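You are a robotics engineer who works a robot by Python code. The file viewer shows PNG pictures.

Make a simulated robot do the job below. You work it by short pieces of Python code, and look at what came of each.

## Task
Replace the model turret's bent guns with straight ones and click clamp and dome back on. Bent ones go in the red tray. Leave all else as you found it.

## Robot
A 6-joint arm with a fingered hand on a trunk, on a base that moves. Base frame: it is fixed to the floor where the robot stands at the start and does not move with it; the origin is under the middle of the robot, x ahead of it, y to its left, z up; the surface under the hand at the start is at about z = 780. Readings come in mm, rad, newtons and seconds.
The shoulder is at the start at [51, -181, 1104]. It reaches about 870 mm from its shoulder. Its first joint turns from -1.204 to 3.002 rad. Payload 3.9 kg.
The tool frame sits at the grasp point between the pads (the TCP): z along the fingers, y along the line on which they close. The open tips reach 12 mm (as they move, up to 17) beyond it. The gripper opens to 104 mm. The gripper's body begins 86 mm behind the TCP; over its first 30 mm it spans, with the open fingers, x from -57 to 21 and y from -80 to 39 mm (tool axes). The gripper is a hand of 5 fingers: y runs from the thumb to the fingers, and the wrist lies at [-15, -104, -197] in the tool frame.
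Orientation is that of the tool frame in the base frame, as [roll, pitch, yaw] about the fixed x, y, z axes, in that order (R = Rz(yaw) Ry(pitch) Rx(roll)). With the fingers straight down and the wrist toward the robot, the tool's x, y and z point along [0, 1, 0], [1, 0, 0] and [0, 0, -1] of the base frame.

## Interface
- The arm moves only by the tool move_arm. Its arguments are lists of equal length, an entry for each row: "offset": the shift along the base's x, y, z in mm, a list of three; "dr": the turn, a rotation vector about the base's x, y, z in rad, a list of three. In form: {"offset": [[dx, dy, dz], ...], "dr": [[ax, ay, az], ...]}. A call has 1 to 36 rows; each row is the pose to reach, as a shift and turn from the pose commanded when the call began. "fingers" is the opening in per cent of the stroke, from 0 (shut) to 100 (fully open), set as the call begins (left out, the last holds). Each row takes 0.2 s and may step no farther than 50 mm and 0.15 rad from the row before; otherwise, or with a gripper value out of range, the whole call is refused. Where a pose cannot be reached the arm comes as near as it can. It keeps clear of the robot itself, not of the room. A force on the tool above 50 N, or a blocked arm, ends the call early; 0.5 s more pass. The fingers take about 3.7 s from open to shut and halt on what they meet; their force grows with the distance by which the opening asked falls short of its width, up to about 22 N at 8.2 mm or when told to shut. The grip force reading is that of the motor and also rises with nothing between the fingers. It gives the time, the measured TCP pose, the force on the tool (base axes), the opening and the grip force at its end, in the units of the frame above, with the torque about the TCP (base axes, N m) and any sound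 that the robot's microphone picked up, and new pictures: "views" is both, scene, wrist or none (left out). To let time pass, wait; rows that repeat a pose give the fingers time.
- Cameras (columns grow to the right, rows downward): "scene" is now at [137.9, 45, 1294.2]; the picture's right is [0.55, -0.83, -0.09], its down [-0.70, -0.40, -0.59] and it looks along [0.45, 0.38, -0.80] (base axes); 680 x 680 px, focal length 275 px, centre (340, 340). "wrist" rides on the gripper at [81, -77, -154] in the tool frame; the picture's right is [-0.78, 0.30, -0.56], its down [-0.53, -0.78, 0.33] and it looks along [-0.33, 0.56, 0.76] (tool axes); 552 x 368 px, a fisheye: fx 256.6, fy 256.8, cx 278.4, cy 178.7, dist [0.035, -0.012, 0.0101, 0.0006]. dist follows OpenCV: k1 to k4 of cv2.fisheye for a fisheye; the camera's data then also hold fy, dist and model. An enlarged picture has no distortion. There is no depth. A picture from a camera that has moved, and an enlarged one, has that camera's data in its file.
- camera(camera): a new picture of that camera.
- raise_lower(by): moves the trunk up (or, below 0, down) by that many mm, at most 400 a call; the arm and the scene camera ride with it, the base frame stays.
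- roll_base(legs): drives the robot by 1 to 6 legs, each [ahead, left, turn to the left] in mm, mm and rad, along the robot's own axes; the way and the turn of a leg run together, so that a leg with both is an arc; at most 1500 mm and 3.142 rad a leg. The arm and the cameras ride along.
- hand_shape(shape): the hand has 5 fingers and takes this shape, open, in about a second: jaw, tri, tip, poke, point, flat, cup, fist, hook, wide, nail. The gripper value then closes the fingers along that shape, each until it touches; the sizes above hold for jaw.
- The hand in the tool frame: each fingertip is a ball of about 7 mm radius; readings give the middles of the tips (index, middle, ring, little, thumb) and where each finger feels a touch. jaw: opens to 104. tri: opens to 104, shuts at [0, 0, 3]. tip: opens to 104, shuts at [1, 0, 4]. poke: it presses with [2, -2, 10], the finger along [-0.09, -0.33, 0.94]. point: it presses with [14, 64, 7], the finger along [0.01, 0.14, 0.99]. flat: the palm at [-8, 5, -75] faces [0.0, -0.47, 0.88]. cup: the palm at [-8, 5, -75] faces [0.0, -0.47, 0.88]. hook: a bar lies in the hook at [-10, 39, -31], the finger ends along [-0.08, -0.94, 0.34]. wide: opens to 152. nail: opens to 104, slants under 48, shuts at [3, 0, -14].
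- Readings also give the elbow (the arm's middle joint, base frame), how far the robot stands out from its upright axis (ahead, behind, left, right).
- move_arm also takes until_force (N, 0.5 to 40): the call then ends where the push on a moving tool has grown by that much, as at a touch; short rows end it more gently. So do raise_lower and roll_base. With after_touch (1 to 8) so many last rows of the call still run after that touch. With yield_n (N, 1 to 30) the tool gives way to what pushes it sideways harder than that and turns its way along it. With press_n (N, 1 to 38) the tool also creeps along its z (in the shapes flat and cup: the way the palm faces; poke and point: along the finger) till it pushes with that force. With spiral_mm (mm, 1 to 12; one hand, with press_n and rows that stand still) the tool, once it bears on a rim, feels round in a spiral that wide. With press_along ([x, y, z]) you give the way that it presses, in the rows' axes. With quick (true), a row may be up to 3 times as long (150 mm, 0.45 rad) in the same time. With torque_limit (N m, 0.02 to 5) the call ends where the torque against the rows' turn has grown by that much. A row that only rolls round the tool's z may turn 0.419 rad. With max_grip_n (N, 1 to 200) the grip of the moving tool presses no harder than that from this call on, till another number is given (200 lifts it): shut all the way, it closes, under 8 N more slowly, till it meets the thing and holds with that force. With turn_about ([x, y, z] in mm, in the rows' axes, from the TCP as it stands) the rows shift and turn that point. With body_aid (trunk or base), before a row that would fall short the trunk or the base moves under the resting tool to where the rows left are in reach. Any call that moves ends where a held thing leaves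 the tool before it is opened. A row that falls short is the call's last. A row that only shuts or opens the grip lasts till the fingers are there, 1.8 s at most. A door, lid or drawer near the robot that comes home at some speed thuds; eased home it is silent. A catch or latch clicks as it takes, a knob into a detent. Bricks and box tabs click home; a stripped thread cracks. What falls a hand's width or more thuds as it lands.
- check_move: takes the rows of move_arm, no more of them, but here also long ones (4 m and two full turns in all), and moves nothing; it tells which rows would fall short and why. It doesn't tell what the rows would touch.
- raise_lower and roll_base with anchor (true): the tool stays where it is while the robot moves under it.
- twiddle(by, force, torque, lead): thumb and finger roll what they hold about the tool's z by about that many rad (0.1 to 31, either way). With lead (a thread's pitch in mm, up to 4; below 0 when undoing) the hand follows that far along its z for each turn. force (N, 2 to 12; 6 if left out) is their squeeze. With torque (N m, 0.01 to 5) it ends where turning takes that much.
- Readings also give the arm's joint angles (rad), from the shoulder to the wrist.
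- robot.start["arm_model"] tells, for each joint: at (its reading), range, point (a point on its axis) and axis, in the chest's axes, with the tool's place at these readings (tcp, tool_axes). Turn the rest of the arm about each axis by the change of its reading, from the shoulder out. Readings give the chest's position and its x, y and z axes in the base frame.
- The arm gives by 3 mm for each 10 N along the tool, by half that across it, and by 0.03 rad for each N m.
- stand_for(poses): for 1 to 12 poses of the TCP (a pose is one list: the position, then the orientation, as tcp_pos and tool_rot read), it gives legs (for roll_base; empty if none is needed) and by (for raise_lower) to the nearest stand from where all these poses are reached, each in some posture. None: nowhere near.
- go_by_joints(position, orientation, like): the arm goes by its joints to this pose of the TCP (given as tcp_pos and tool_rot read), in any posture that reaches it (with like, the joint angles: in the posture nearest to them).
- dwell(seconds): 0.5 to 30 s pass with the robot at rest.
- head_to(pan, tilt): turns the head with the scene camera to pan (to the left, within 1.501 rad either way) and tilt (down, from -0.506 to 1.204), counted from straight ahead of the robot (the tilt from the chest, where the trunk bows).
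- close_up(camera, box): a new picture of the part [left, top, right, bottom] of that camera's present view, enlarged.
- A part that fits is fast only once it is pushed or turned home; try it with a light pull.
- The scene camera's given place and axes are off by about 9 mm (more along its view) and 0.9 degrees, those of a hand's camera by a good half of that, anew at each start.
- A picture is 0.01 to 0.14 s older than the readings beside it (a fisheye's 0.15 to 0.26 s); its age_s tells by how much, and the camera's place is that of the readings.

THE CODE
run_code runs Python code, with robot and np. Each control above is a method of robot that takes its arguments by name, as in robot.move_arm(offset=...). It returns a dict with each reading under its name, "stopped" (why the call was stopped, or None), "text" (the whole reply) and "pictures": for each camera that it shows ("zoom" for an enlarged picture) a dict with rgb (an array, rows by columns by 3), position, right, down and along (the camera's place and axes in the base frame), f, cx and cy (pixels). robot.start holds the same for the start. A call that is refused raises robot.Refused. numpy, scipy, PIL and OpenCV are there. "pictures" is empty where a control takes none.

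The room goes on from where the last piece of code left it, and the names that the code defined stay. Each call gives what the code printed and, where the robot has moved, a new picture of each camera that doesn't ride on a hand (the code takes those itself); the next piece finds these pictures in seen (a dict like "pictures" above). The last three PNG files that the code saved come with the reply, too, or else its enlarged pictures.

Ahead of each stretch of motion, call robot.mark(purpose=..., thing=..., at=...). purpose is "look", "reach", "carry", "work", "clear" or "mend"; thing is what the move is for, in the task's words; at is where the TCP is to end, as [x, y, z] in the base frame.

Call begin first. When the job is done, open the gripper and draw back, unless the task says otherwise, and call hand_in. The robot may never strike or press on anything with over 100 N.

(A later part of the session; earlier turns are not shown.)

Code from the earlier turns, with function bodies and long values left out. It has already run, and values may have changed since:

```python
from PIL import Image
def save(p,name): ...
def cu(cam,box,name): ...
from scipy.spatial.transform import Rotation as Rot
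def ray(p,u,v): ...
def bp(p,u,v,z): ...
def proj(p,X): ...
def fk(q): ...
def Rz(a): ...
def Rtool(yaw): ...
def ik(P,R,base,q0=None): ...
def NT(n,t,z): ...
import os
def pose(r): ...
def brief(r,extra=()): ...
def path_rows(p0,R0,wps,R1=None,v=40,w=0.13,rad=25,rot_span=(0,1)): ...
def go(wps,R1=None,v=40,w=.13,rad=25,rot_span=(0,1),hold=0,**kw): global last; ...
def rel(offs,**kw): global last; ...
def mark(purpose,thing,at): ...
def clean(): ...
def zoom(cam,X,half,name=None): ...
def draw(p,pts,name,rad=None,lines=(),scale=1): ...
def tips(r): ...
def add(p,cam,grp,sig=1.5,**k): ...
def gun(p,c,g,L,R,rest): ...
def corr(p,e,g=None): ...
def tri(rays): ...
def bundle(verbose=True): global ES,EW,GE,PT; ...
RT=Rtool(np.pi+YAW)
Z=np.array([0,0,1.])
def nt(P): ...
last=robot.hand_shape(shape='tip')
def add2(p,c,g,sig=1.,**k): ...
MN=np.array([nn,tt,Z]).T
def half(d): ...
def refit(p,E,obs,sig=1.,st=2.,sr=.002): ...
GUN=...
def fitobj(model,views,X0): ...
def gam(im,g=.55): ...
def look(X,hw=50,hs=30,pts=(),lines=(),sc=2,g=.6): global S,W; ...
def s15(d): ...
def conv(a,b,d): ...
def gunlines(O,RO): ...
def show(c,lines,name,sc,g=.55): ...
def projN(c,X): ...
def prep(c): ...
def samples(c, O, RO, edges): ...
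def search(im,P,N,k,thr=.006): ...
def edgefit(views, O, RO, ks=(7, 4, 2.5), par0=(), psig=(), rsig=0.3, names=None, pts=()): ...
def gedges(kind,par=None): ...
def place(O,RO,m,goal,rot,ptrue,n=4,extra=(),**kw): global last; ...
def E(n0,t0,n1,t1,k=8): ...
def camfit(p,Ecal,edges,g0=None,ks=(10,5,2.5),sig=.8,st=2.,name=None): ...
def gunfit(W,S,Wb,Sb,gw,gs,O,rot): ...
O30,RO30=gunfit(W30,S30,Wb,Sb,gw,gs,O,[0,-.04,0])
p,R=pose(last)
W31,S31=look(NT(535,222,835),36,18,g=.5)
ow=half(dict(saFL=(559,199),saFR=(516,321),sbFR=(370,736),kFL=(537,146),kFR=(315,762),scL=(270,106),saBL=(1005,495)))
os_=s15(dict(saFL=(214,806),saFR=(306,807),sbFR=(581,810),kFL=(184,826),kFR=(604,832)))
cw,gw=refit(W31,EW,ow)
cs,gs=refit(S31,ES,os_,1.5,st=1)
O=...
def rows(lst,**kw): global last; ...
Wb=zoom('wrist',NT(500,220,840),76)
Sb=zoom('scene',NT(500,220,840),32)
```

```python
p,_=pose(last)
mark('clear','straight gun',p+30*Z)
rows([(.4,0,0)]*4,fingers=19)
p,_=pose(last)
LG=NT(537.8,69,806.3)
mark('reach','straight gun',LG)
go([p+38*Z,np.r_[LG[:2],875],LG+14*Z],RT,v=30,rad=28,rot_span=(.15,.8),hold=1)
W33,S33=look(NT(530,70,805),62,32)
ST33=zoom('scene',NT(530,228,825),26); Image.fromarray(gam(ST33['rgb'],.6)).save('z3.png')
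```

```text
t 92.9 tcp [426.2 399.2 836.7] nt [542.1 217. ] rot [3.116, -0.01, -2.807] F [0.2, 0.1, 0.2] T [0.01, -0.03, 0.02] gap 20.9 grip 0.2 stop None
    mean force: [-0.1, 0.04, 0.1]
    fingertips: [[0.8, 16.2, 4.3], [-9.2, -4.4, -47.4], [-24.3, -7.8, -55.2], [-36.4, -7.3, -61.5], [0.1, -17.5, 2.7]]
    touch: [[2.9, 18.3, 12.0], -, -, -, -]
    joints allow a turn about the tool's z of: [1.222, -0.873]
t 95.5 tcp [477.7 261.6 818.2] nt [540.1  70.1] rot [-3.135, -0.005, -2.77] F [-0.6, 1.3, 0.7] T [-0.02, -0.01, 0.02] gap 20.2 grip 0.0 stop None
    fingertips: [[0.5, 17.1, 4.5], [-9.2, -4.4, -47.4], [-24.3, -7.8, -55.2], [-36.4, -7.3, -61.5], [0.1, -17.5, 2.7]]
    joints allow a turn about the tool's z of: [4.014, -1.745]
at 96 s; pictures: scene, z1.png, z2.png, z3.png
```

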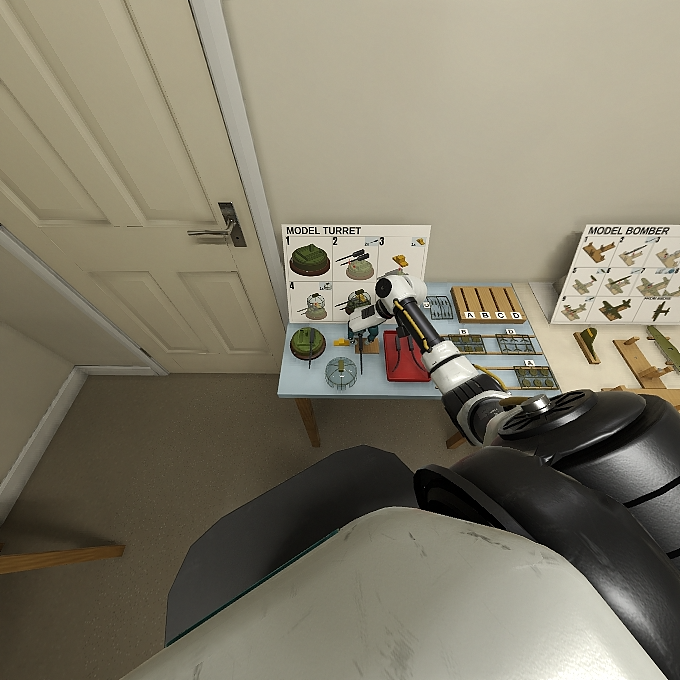

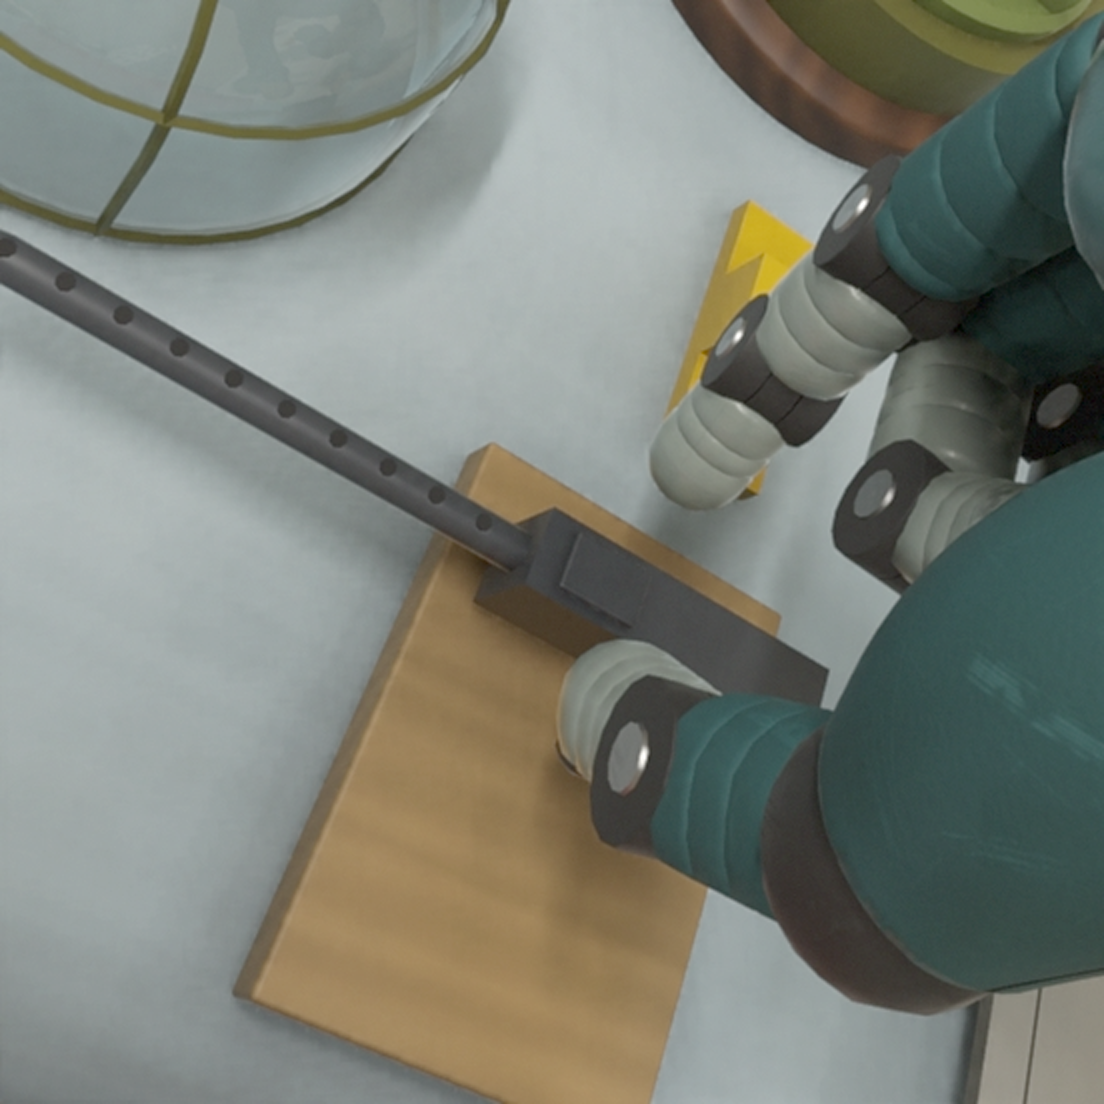

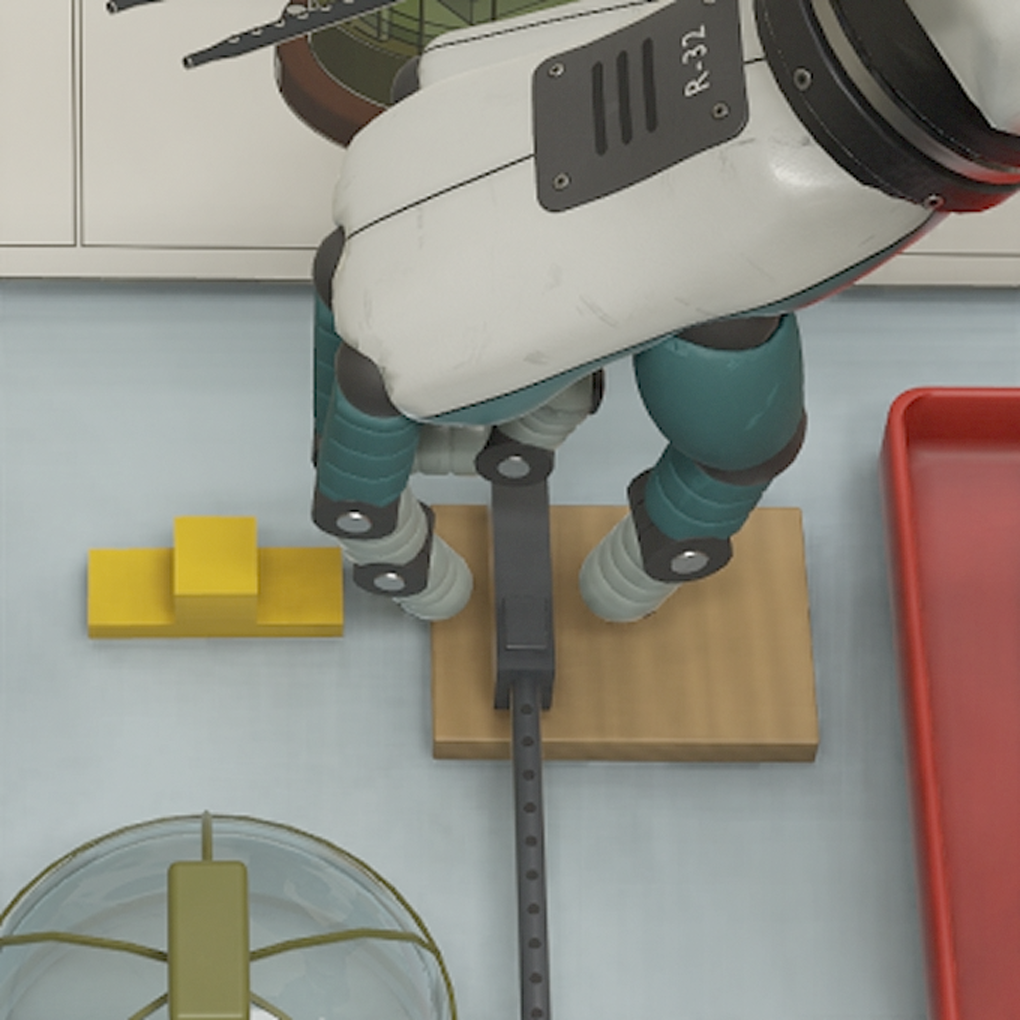

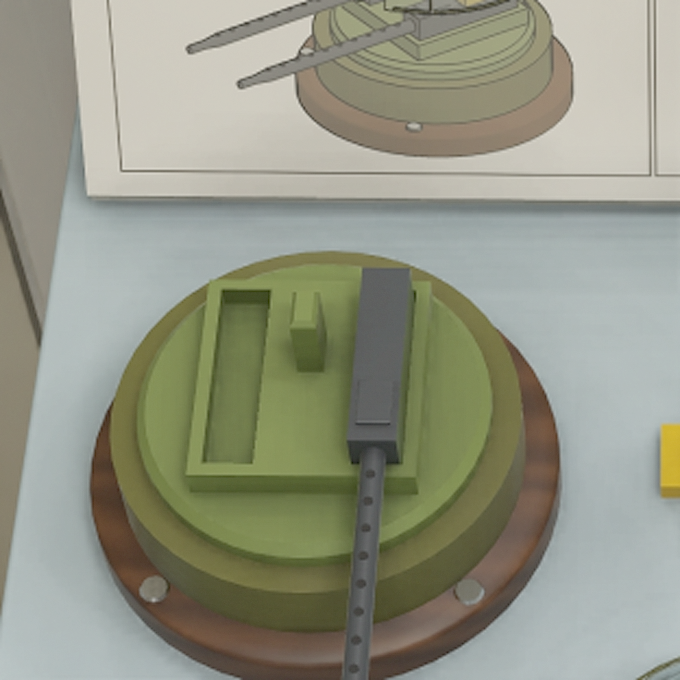

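```python
c,_=refit(ST33,ES,dict(saBL=(221,289),saBR=(271,290),saFR=(253,463),saFL=(202,462),scL=(153,589),scR=(469,592)),st=1)
print([proj(c,PT[k]) for k in ('bBL','bBR','bFL','bFR')])
cw,gw=refit(W33,EW,half(dict(LFL=(555,507),LFR=(523,581),LBL=(830,671),restFL=(493,442),restBL=(782,617),restFR=(249,996))))
p,R=pose(last); pt=nt(p+gw[:3]); print(pt)
d=np.array([538.3,69,806.5])-pt
rows([(d[0]*.6,d[1]*.6,d[2]*.17),(d[0],d[1],d[2]*.46),(d[0],d[1],d[2]*.75),(d[0],d[1],d[2]*.93),tuple(d)])
rel([0*Z],fingers=0,max_grip_n=12)
W34,S34=look(NT(505,70,803),72,34)
```

```text
cam shift [-0.125 -0.065  0.149] [-0.428 -0.288  0.368] res 0.4920336217185195
[array([363.608, 267.1  ]), array([411.394, 267.355]), array([348.535, 438.877]), array([398.073, 439.859])]
cam shift [ 0.515 -0.61   1.081] [-0.82  -0.686  3.241] res 1.6234304535505544
[540.627  69.463 819.281]
t 96.8 tcp [475.8 258.1 808.7] nt [537.1  67.5] rot [-3.135, -0.005, -2.77] F [-0.7, -0.2, -0.5] T [0.0, -0.02, -0.01] gap 20.2 grip 0.0 stop None
    fingertips: [[0.5, 17.1, 4.5], [-9.2, -4.4, -47.4], [-24.3, -7.8, -55.2], [-36.4, -7.3, -61.5], [0.1, -17.5, 2.7]]
    joints allow a turn about the tool's z of: [4.014, -1.396]
t 98.4 tcp [475.7 257.9 808.7] nt [536.9  67.4] rot [-3.135, -0.005, -2.77] F [0.8, 0.0, 0.3] T [0.02, -0.01, 0.0] gap 6.9 grip 12.1 stop None
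    mean force: [0.19, 0.08, 0.19]
    fingertips: [[1.6, 8.1, 4.2], [-8.3, -3.6, -54.4], [-24.1, -7.1, -61.4], [-35.9, -8.1, -66.8], [-0.1, -12.4, 2.1]]
    touch: [[1.6, 3.4, 4.5], -, -, -, [1.3, -7.1, 2.8]]
    joints allow a turn about the tool's z of: [4.014, -1.396]
at 98 s; pictures: scene, z1.png, z2.png
```

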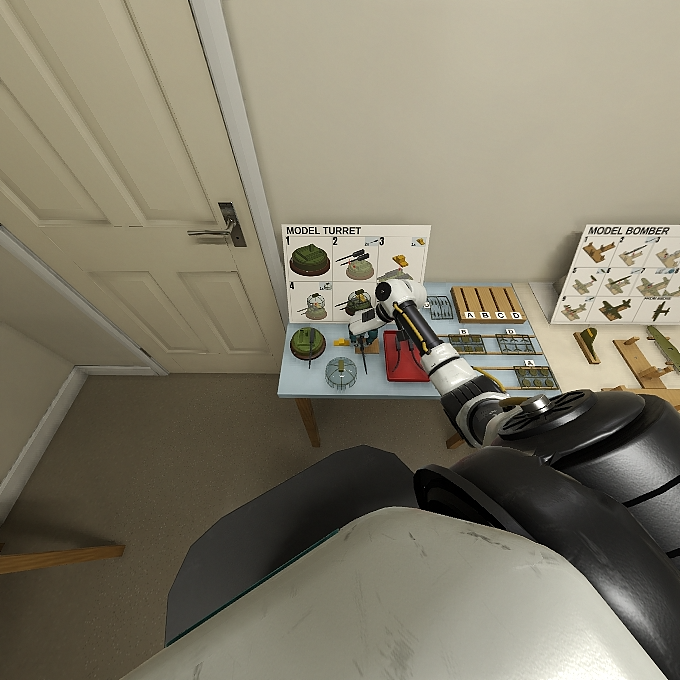

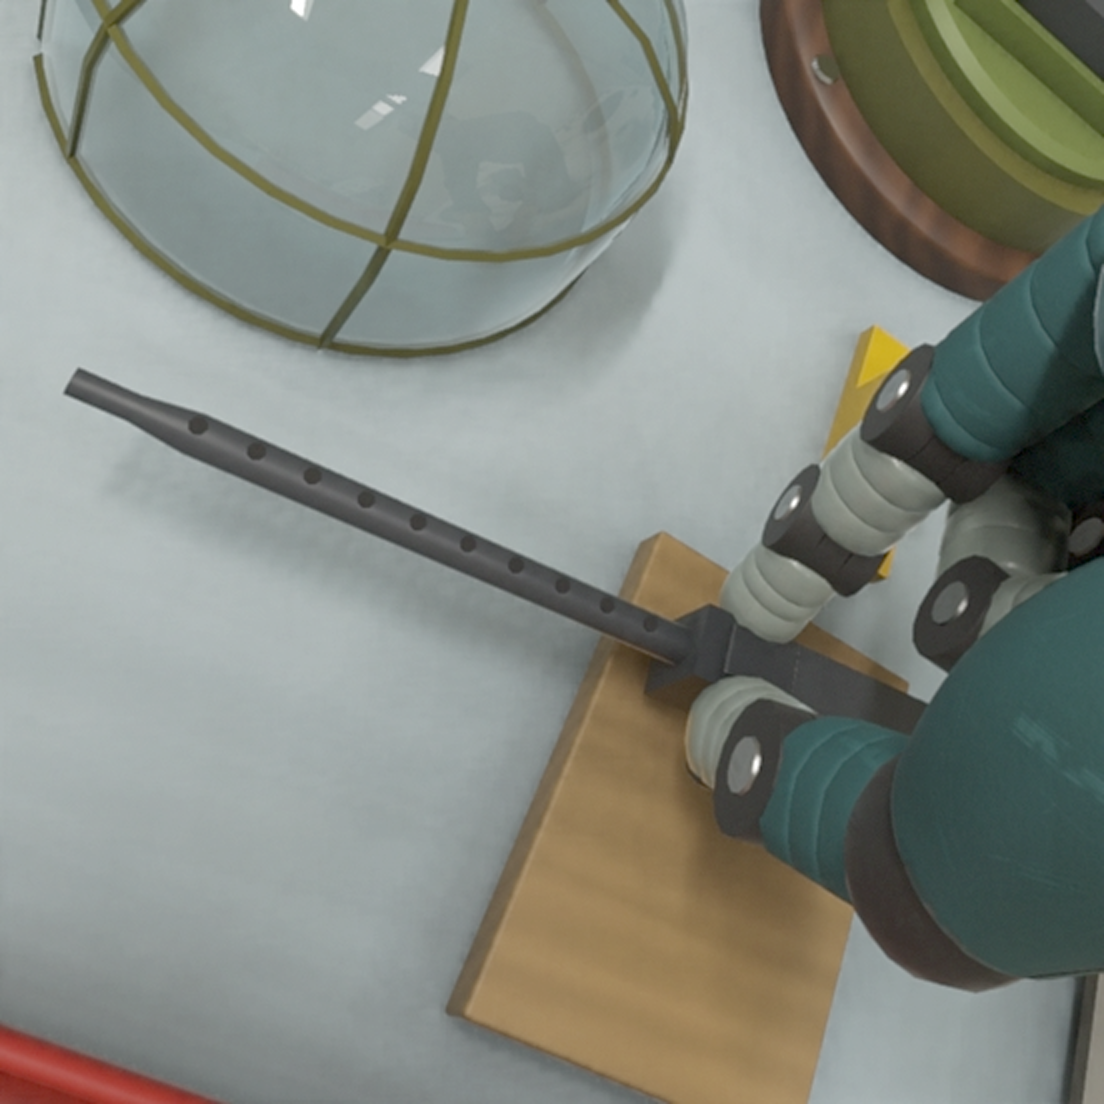

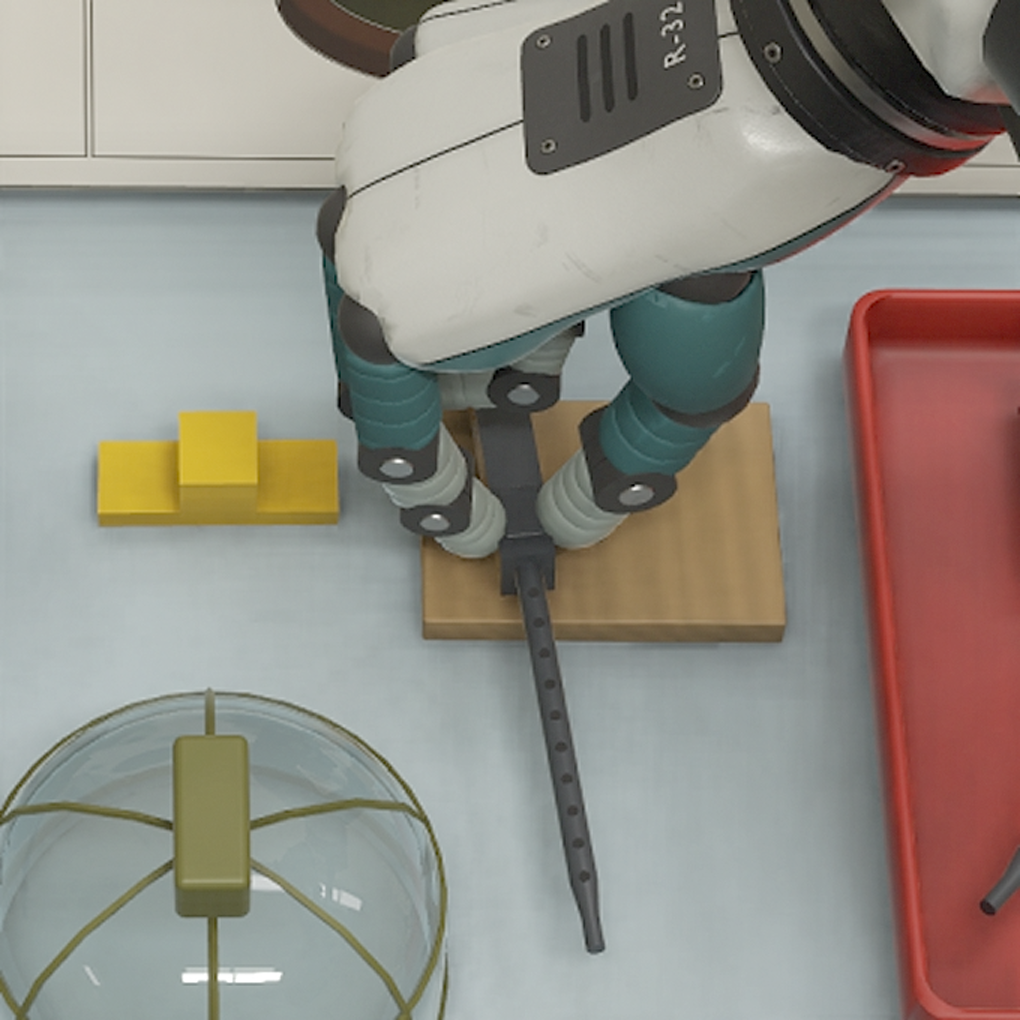

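```python
p,R=pose(last)
tgt=NT(541.7,250.5,848)
R1=Rot.from_rotvec(MN@np.array([.01,-.045,-.045])).as_matrix()@RT
mark('carry','straight gun',tgt-11*Z)
go([p+75*Z,np.r_[tgt[:2],883],tgt],R1,v=30,rad=28,rot_span=(.15,.8),hold=3)
Wb=zoom('wrist',NT(500,245,842),76); Sb=zoom('scene',NT(500,240,840),32)
W35,S35=look(NT(535,238,835),38,18,g=.5)
Image.fromarray(gam(Sb['rgb'],.6)).save('z3.png')
```

```text
t 101.5 tcp [411.3 431.9 845.8] nt [540.2 252.9] rot [3.129, 0.044, -2.811] F [0.0, -0.4, -0.2] T [0.0, 0.04, -0.01] gap 6.9 grip 12.1 stop None
    mean force: [0.04, -0.07, -0.46]
    fingertips: [[1.6, 8.1, 4.2], [-9.0, -1.9, -58.0], [-25.4, -5.3, -65.9], [-37.3, -5.8, -69.7], [1.0, -12.0, 3.1]]
    touch: [[2.5, 5.0, 4.4], -, -, -, [1.7, -7.5, 3.2]]
    joints allow a turn about the tool's z of: [0.873, -0.873]
at 102 s; pictures: scene, z1.png, z2.png, z3.png
```

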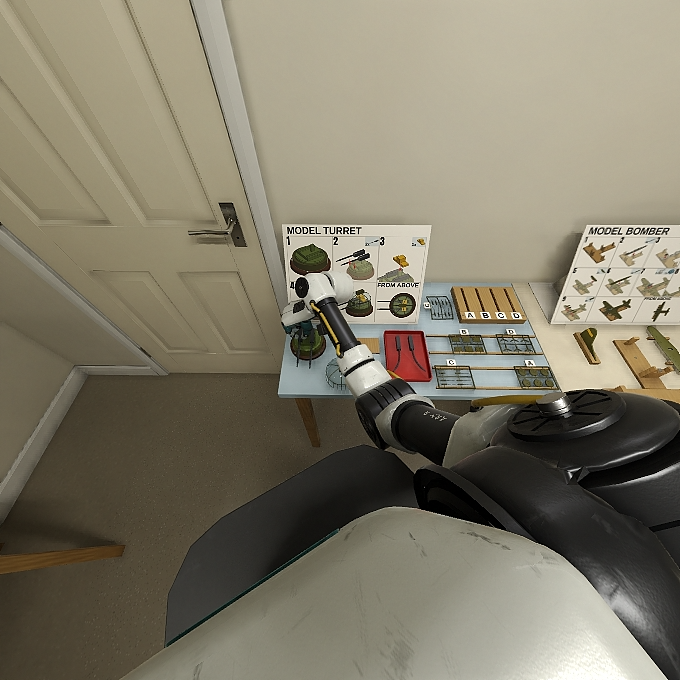

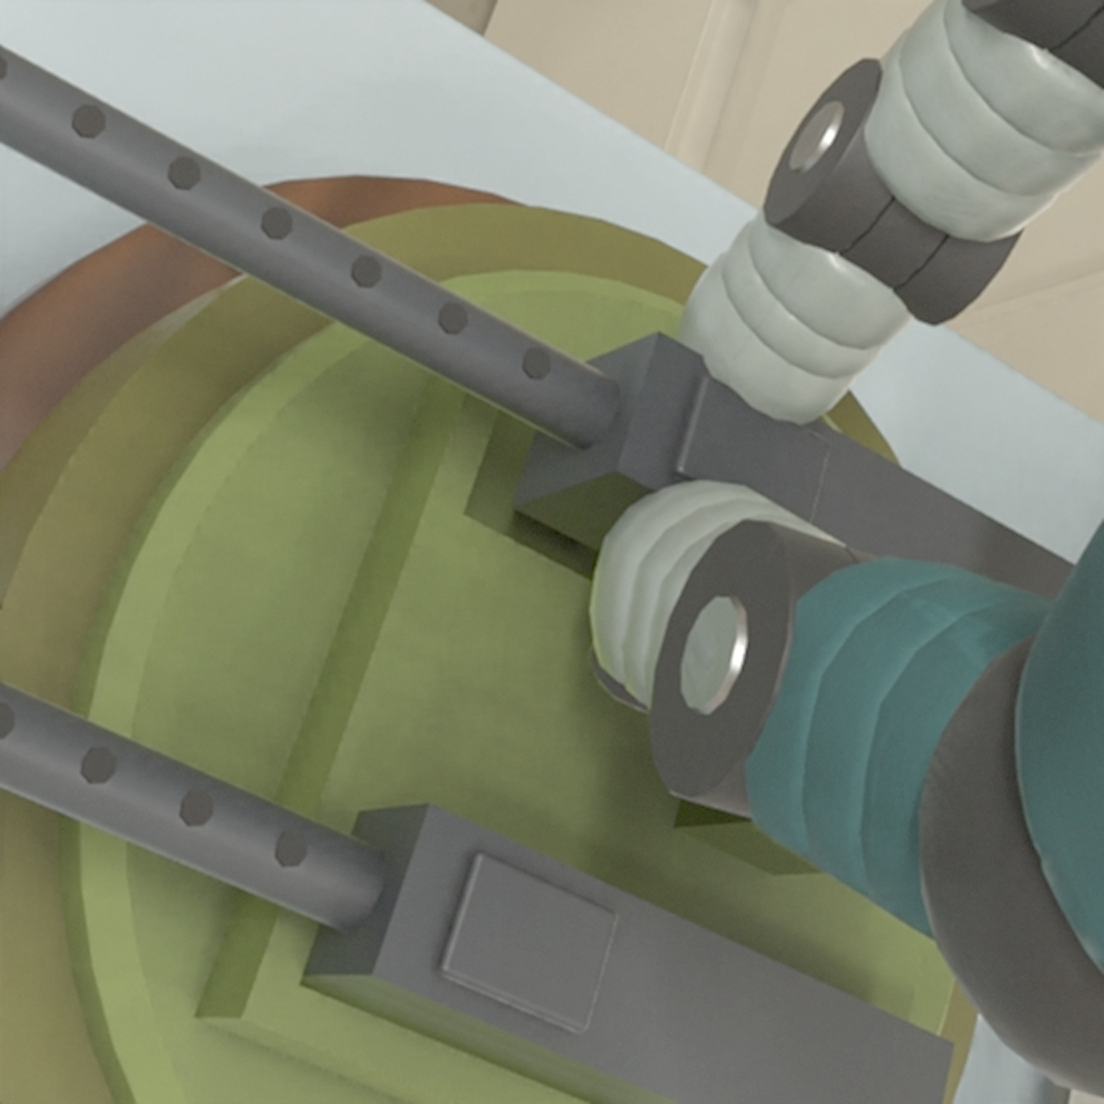

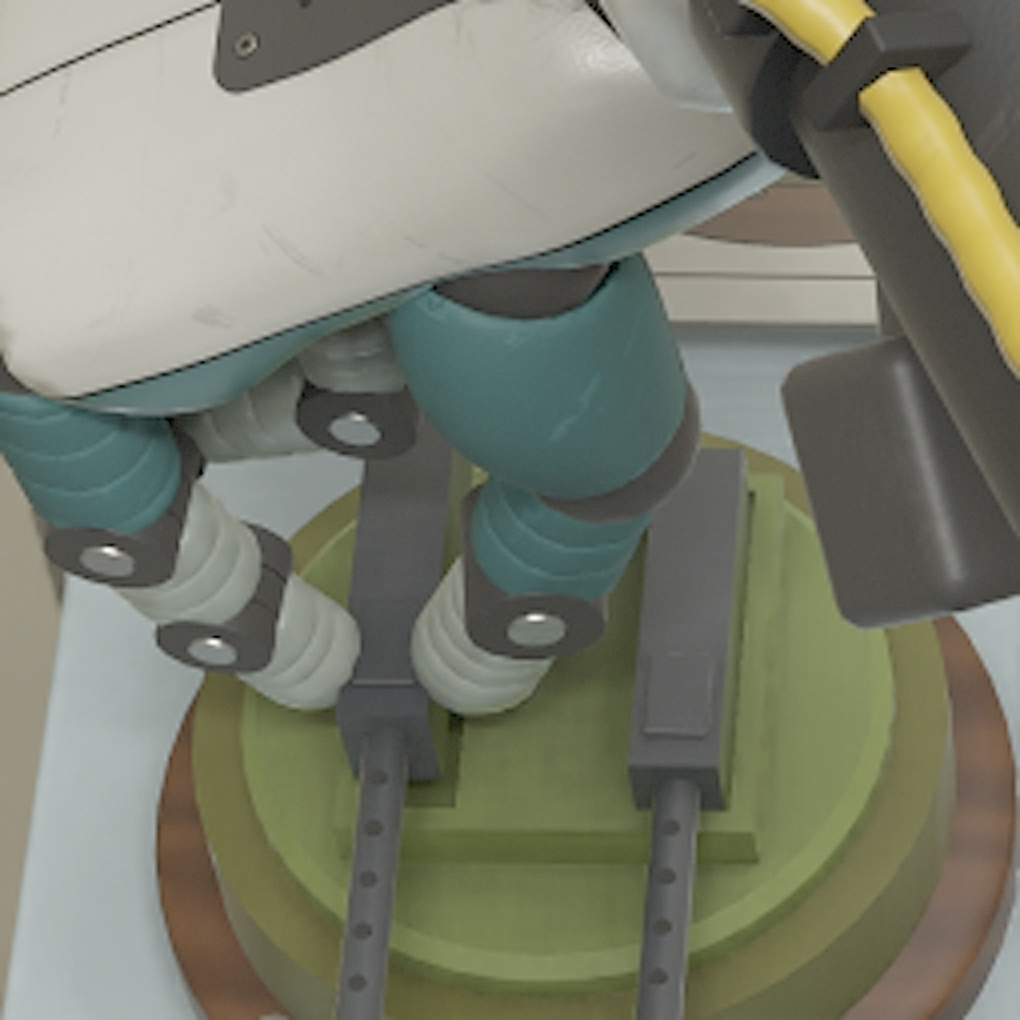

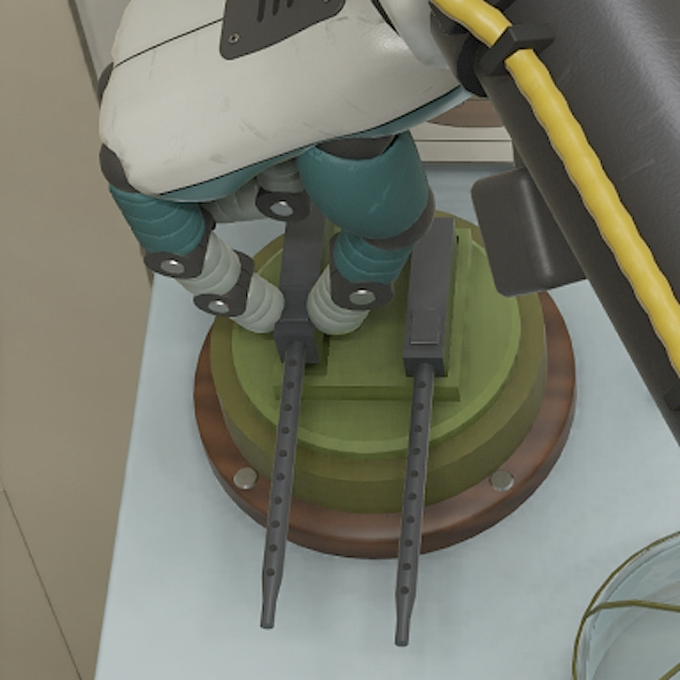

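```python
ow=half(dict(saFR=(464,515),sbFL=(357,814),sbFR=(301,983),kFR=(243,1016),bFL=(430,803),bFR=(374,974),bBL=(952,1045)))
os_=s15(dict(saFR=(454,807),sbFR=(728,810),kFL=(333,826),kFR=(753,832))); os_.update(conv(Sb,S35,dict(scL=(245,478),scR=(502,481))))
cw,gw=refit(W35,EW,ow); cs,gs=refit(S35,ES,os_,1.5,st=1)
O,RO=fitobj(GUN,[(cw,half(dict(FL=(660,331),FR=(617,470),fr=(513,507))),1),(cs,s15(dict(FL=(337,717),FR=(425,718),fr=(441,779))),1.5)],NT(527,249,843))
O35,RO35=gunfit(W35,S35,Wb,Sb,gw,gs,O,Rot.from_matrix(MN.T@RO).as_rotvec()); os.remove('z3.png')
```

```text
cam shift [-0.664 -1.16   1.306] [0.646 1.18  1.641] res 2.090224375635671
cam shift [-0.066 -0.206  0.013] [-0.399 -0.135  0.151] res 1.256543527648167
obj [529.656 250.637 842.821] rot(n,t,z) [-0.015 -0.037 -0.006] sd [0.245 0.352 0.594 0.012 0.014 0.019] 
 res [-1.132  0.897 -0.508 -0.556 -0.002 -0.464 -0.84  -1.196  0.089 -1.462
  0.209 -0.389]
obj [529.194 250.347 843.66 ] rot(n,t,z) [-0.026 -0.024 -0.001] par [] sd [0.065 0.092 0.133 0.006 0.004 0.002]
  view 0 [0.3, -0.5, 0.5, 0.0, -0.2, 0.0, 0.1, 0.5, -0.0]
  view 1 [0.0, 0.0, 0.1]
  view 2 [0.1, -0.4, 0.3, -0.8]
  view 3 [0.6, -0.2]
front bottom [529.547 249.96  828.769] rear bottom [577.533 249.927 829.906] in hand [10.374 -1.816  2.97 ]
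at 102 s; pictures: z1.png, z2.png
```

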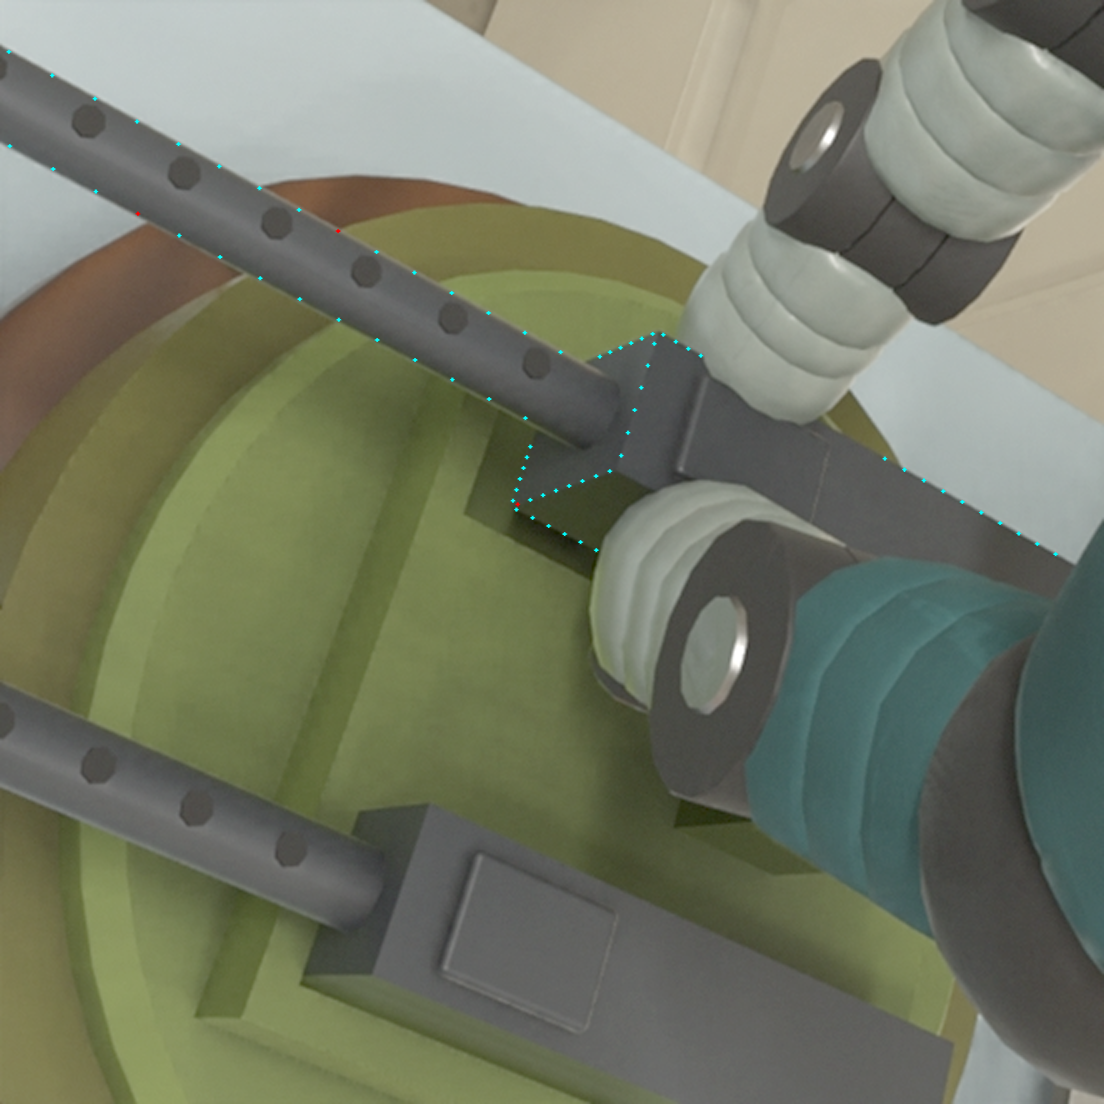

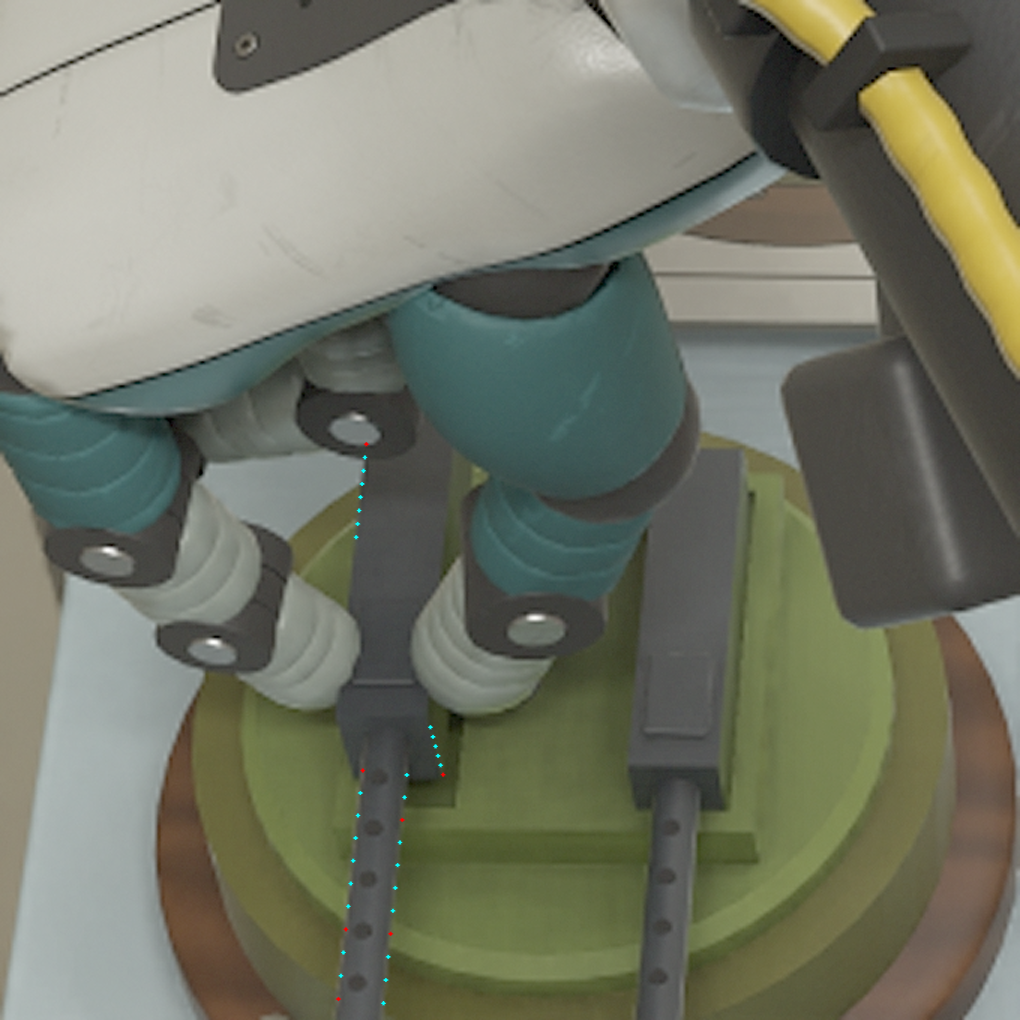

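```python
p,R=pose(last)
place(O35,RO35,(0,0,-14.9),NT(529.1,249.2,827.0),[-.015,-.06,-.001],p+gw[:3],n=3,extra=[(-z*Z,0*Z) for z in (1,2,3,3,3)],until_force=1.5)
Wb=zoom('wrist',NT(500,245,842),76); Sb=zoom('scene',NT(500,240,840),32)
W36,S36=look(NT(535,238,835),38,18,g=.5)
```

```text
point now [529.547 249.96  828.769] shift [-1.12  -0.957 -1.402] turn [ 0.011 -0.036  0.001]
t 103.3 tcp [411.6 429.7 842.6] nt [539.6 250.7] rot [3.119, 0.081, -2.812] F [0.1, 0.3, 0.6] T [-0.01, 0.02, -0.02] gap 6.8 grip 12.1 stop None
    mean force: [-0.09, -0.33, 0.06]
    fingertips: [[1.6, 8.1, 4.2], [-9.0, -1.9, -58.0], [-25.4, -5.3, -65.9], [-37.3, -5.8, -69.7], [1.5, -12.2, 3.3]]
    touch: [[1.8, 3.6, 3.0], -, -, -, [1.7, -7.5, 2.8]]
    joints allow a turn about the tool's z of: [0.873, -1.047]
at 103 s; pictures: scene, z1.png, z2.png
```

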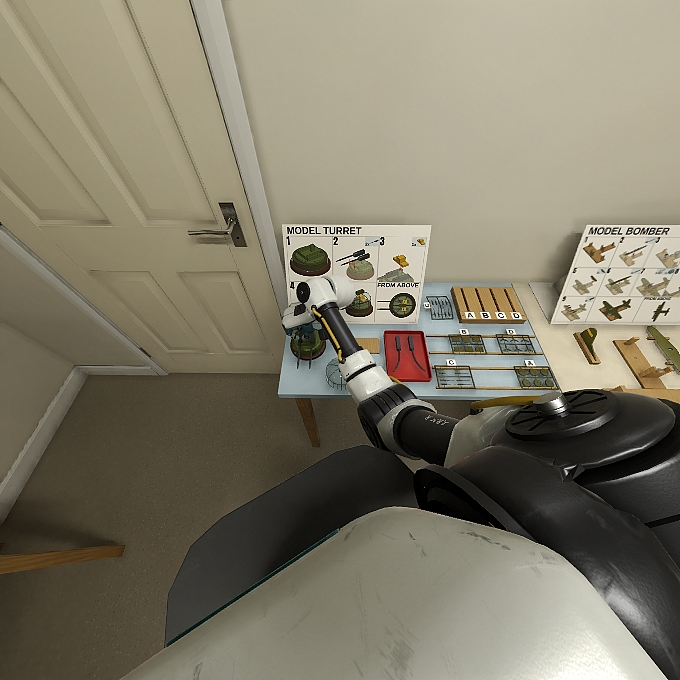

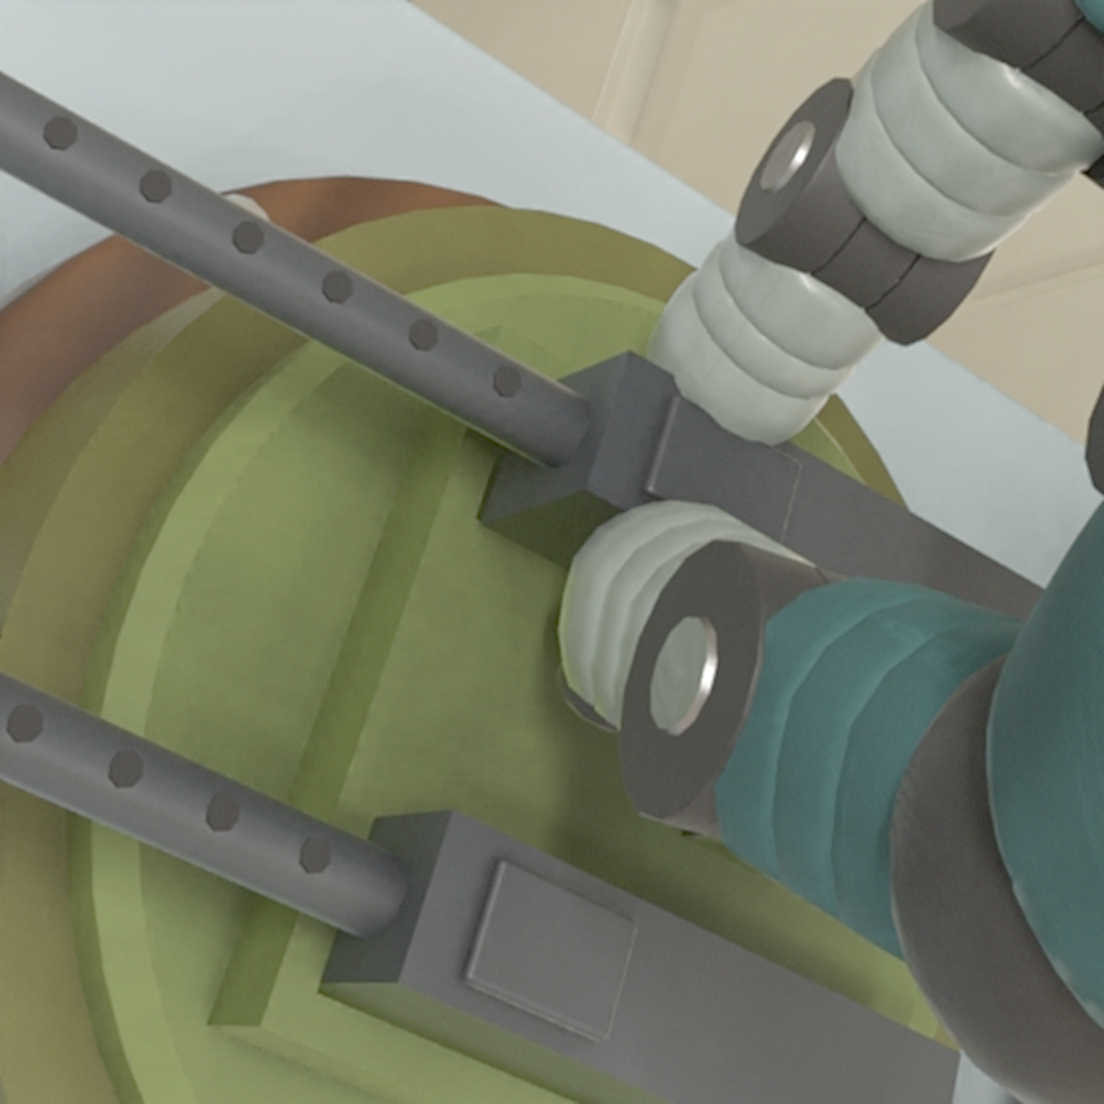

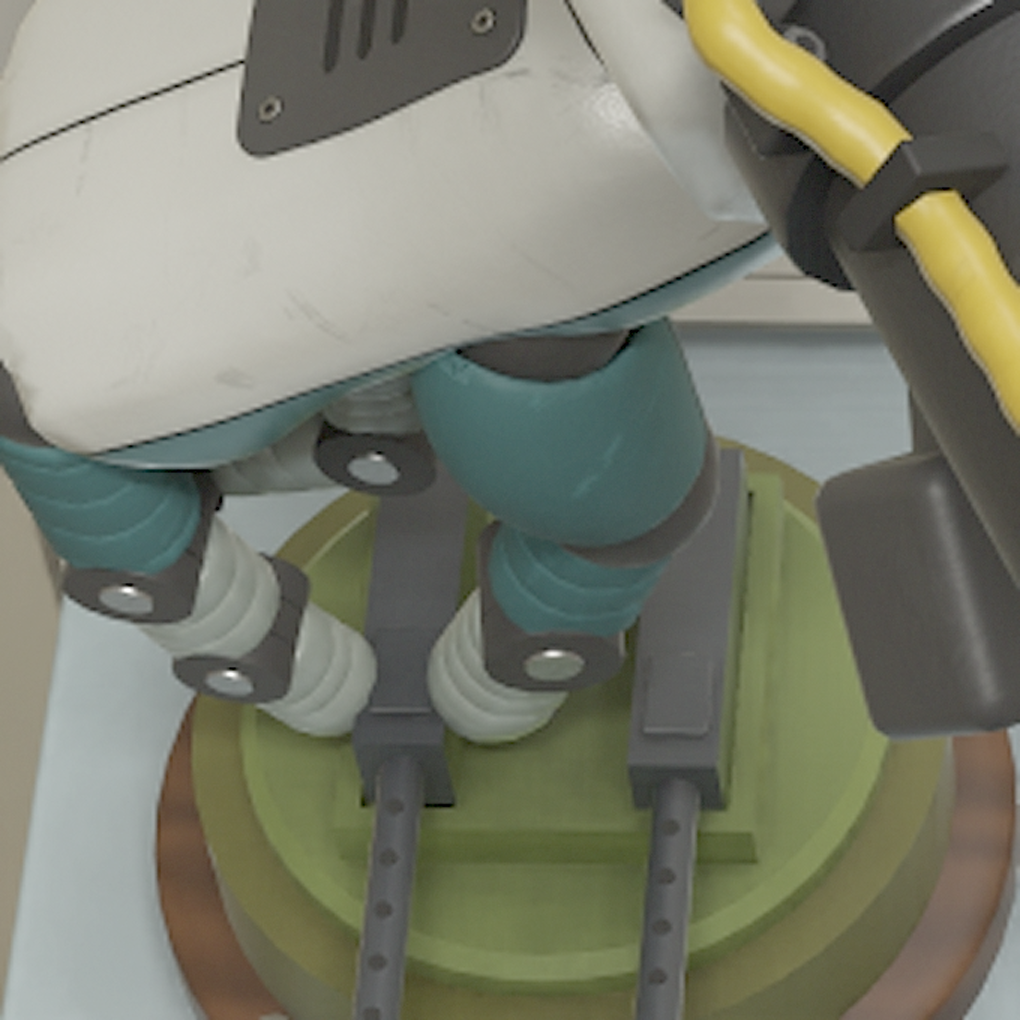

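```python
ow=half(dict(saFR=(477,518),sbFL=(376,819),sbFR=(319,991),kFR=(260,1024),bFL=(453,810),bFR=(397,982),kFL=(503,325)))
os_=s15(dict(saFR=(454,807),saFL=(361,806),sbFR=(728,810),kFL=(333,826),kFR=(753,832)))
cw,gw=refit(W36,EW,ow); cs,gs=refit(S36,ES,os_,1.5,st=1)
O,RO=fitobj(GUN,[(cw,half(dict(FL=(630,351),FR=(587,490))),1),(cs,s15(dict(FL=(354,744),FR=(442,745))),1.5)],NT(527,249,843))
O36,RO36=gunfit(W36,S36,Wb,Sb,gw,gs,O,[-.015,-.06,0]); clean()
```

```text
cam shift [-1.811 -0.47   0.445] [-0.745  0.828  1.443] res 1.9060921579827266
cam shift [-0.125 -0.132  0.168] [-0.347 -0.13   0.123] res 1.260870916495378
obj [526.919 248.455 840.939] rot(n,t,z) [ 0.003  0.    -0.001] sd [0.303 0.434 0.702 0.041 0.3   0.028] 
 res [-0.62   0.03  -0.566 -0.157 -0.704 -1.112  0.326 -1.143]
obj [526.704 248.436 841.192] rot(n,t,z) [-0.006 -0.058 -0.01 ] par [] sd [0.08  0.115 0.161 0.007 0.005 0.002]
  view 0 [0.0, -0.5, 0.5, 0.2, 0.0, 2.3, 0.3, 0.5, -0.2]
  view 1 [-0.2, 0.1, 2.3]
  view 2 [-0.0, -0.3, 0.4, -0.5]
  view 3 [1.1, -0.2]
front bottom [527.564 248.342 826.317] rear bottom [575.481 247.879 829.089] in hand [11.147 -2.286  0.903]
at 103 s; pictures: none, as the robot has not moved
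```

```python
rows([(.1,.5,-.2,0,0,.008),(.1,.5,-1.2,0,0,.008),(0,.5,-2.2,0,.01,.008),(.2,.5,-3.2,0,.025,.008),(.4,.5,-4.2,0,.04,.008),(.6,.5,-5.2,0,.055,.008),(.6,.5,-5.8,0,.055,.008),(.6,.5,-5.8,0,.055,.008)],until_force=2.5)
Wb=zoom('wrist',NT(500,245,842),76); Sb=zoom('scene',NT(500,240,840),32)
W37,S37=look(NT(535,238,835),38,18,g=.5)
```

```text
t 105.4 tcp [411.1 429.8 837.3] nt [539.2 251. ] rot [3.118, 0.032, -2.803] F [-0.2, -0.3, -0.4] T [-0.02, 0.01, 0.04] gap 7.1 grip 12.0 stop stopped in row 8: the force on the tool changed by as much as was asked; the commanded pose now lies on the row's line, as far along as the tool got
    fingertips: [[1.6, 8.1, 4.2], [-9.0, -1.9, -58.0], [-25.4, -5.3, -65.9], [-37.3, -5.8, -69.7], [1.5, -12.2, 3.3]]
    touch: [[2.6, 4.0, 3.9], -, -, -, [1.2, -6.6, 2.8]]
    joints allow a turn about the tool's z of: [0.873, -0.873]
    stopped in row 8: the force on the tool changed by as much as was asked; the commanded pose now lies on the row's line, as far along as the tool got
at 105 s; pictures: scene, z1.png, z2.png
```

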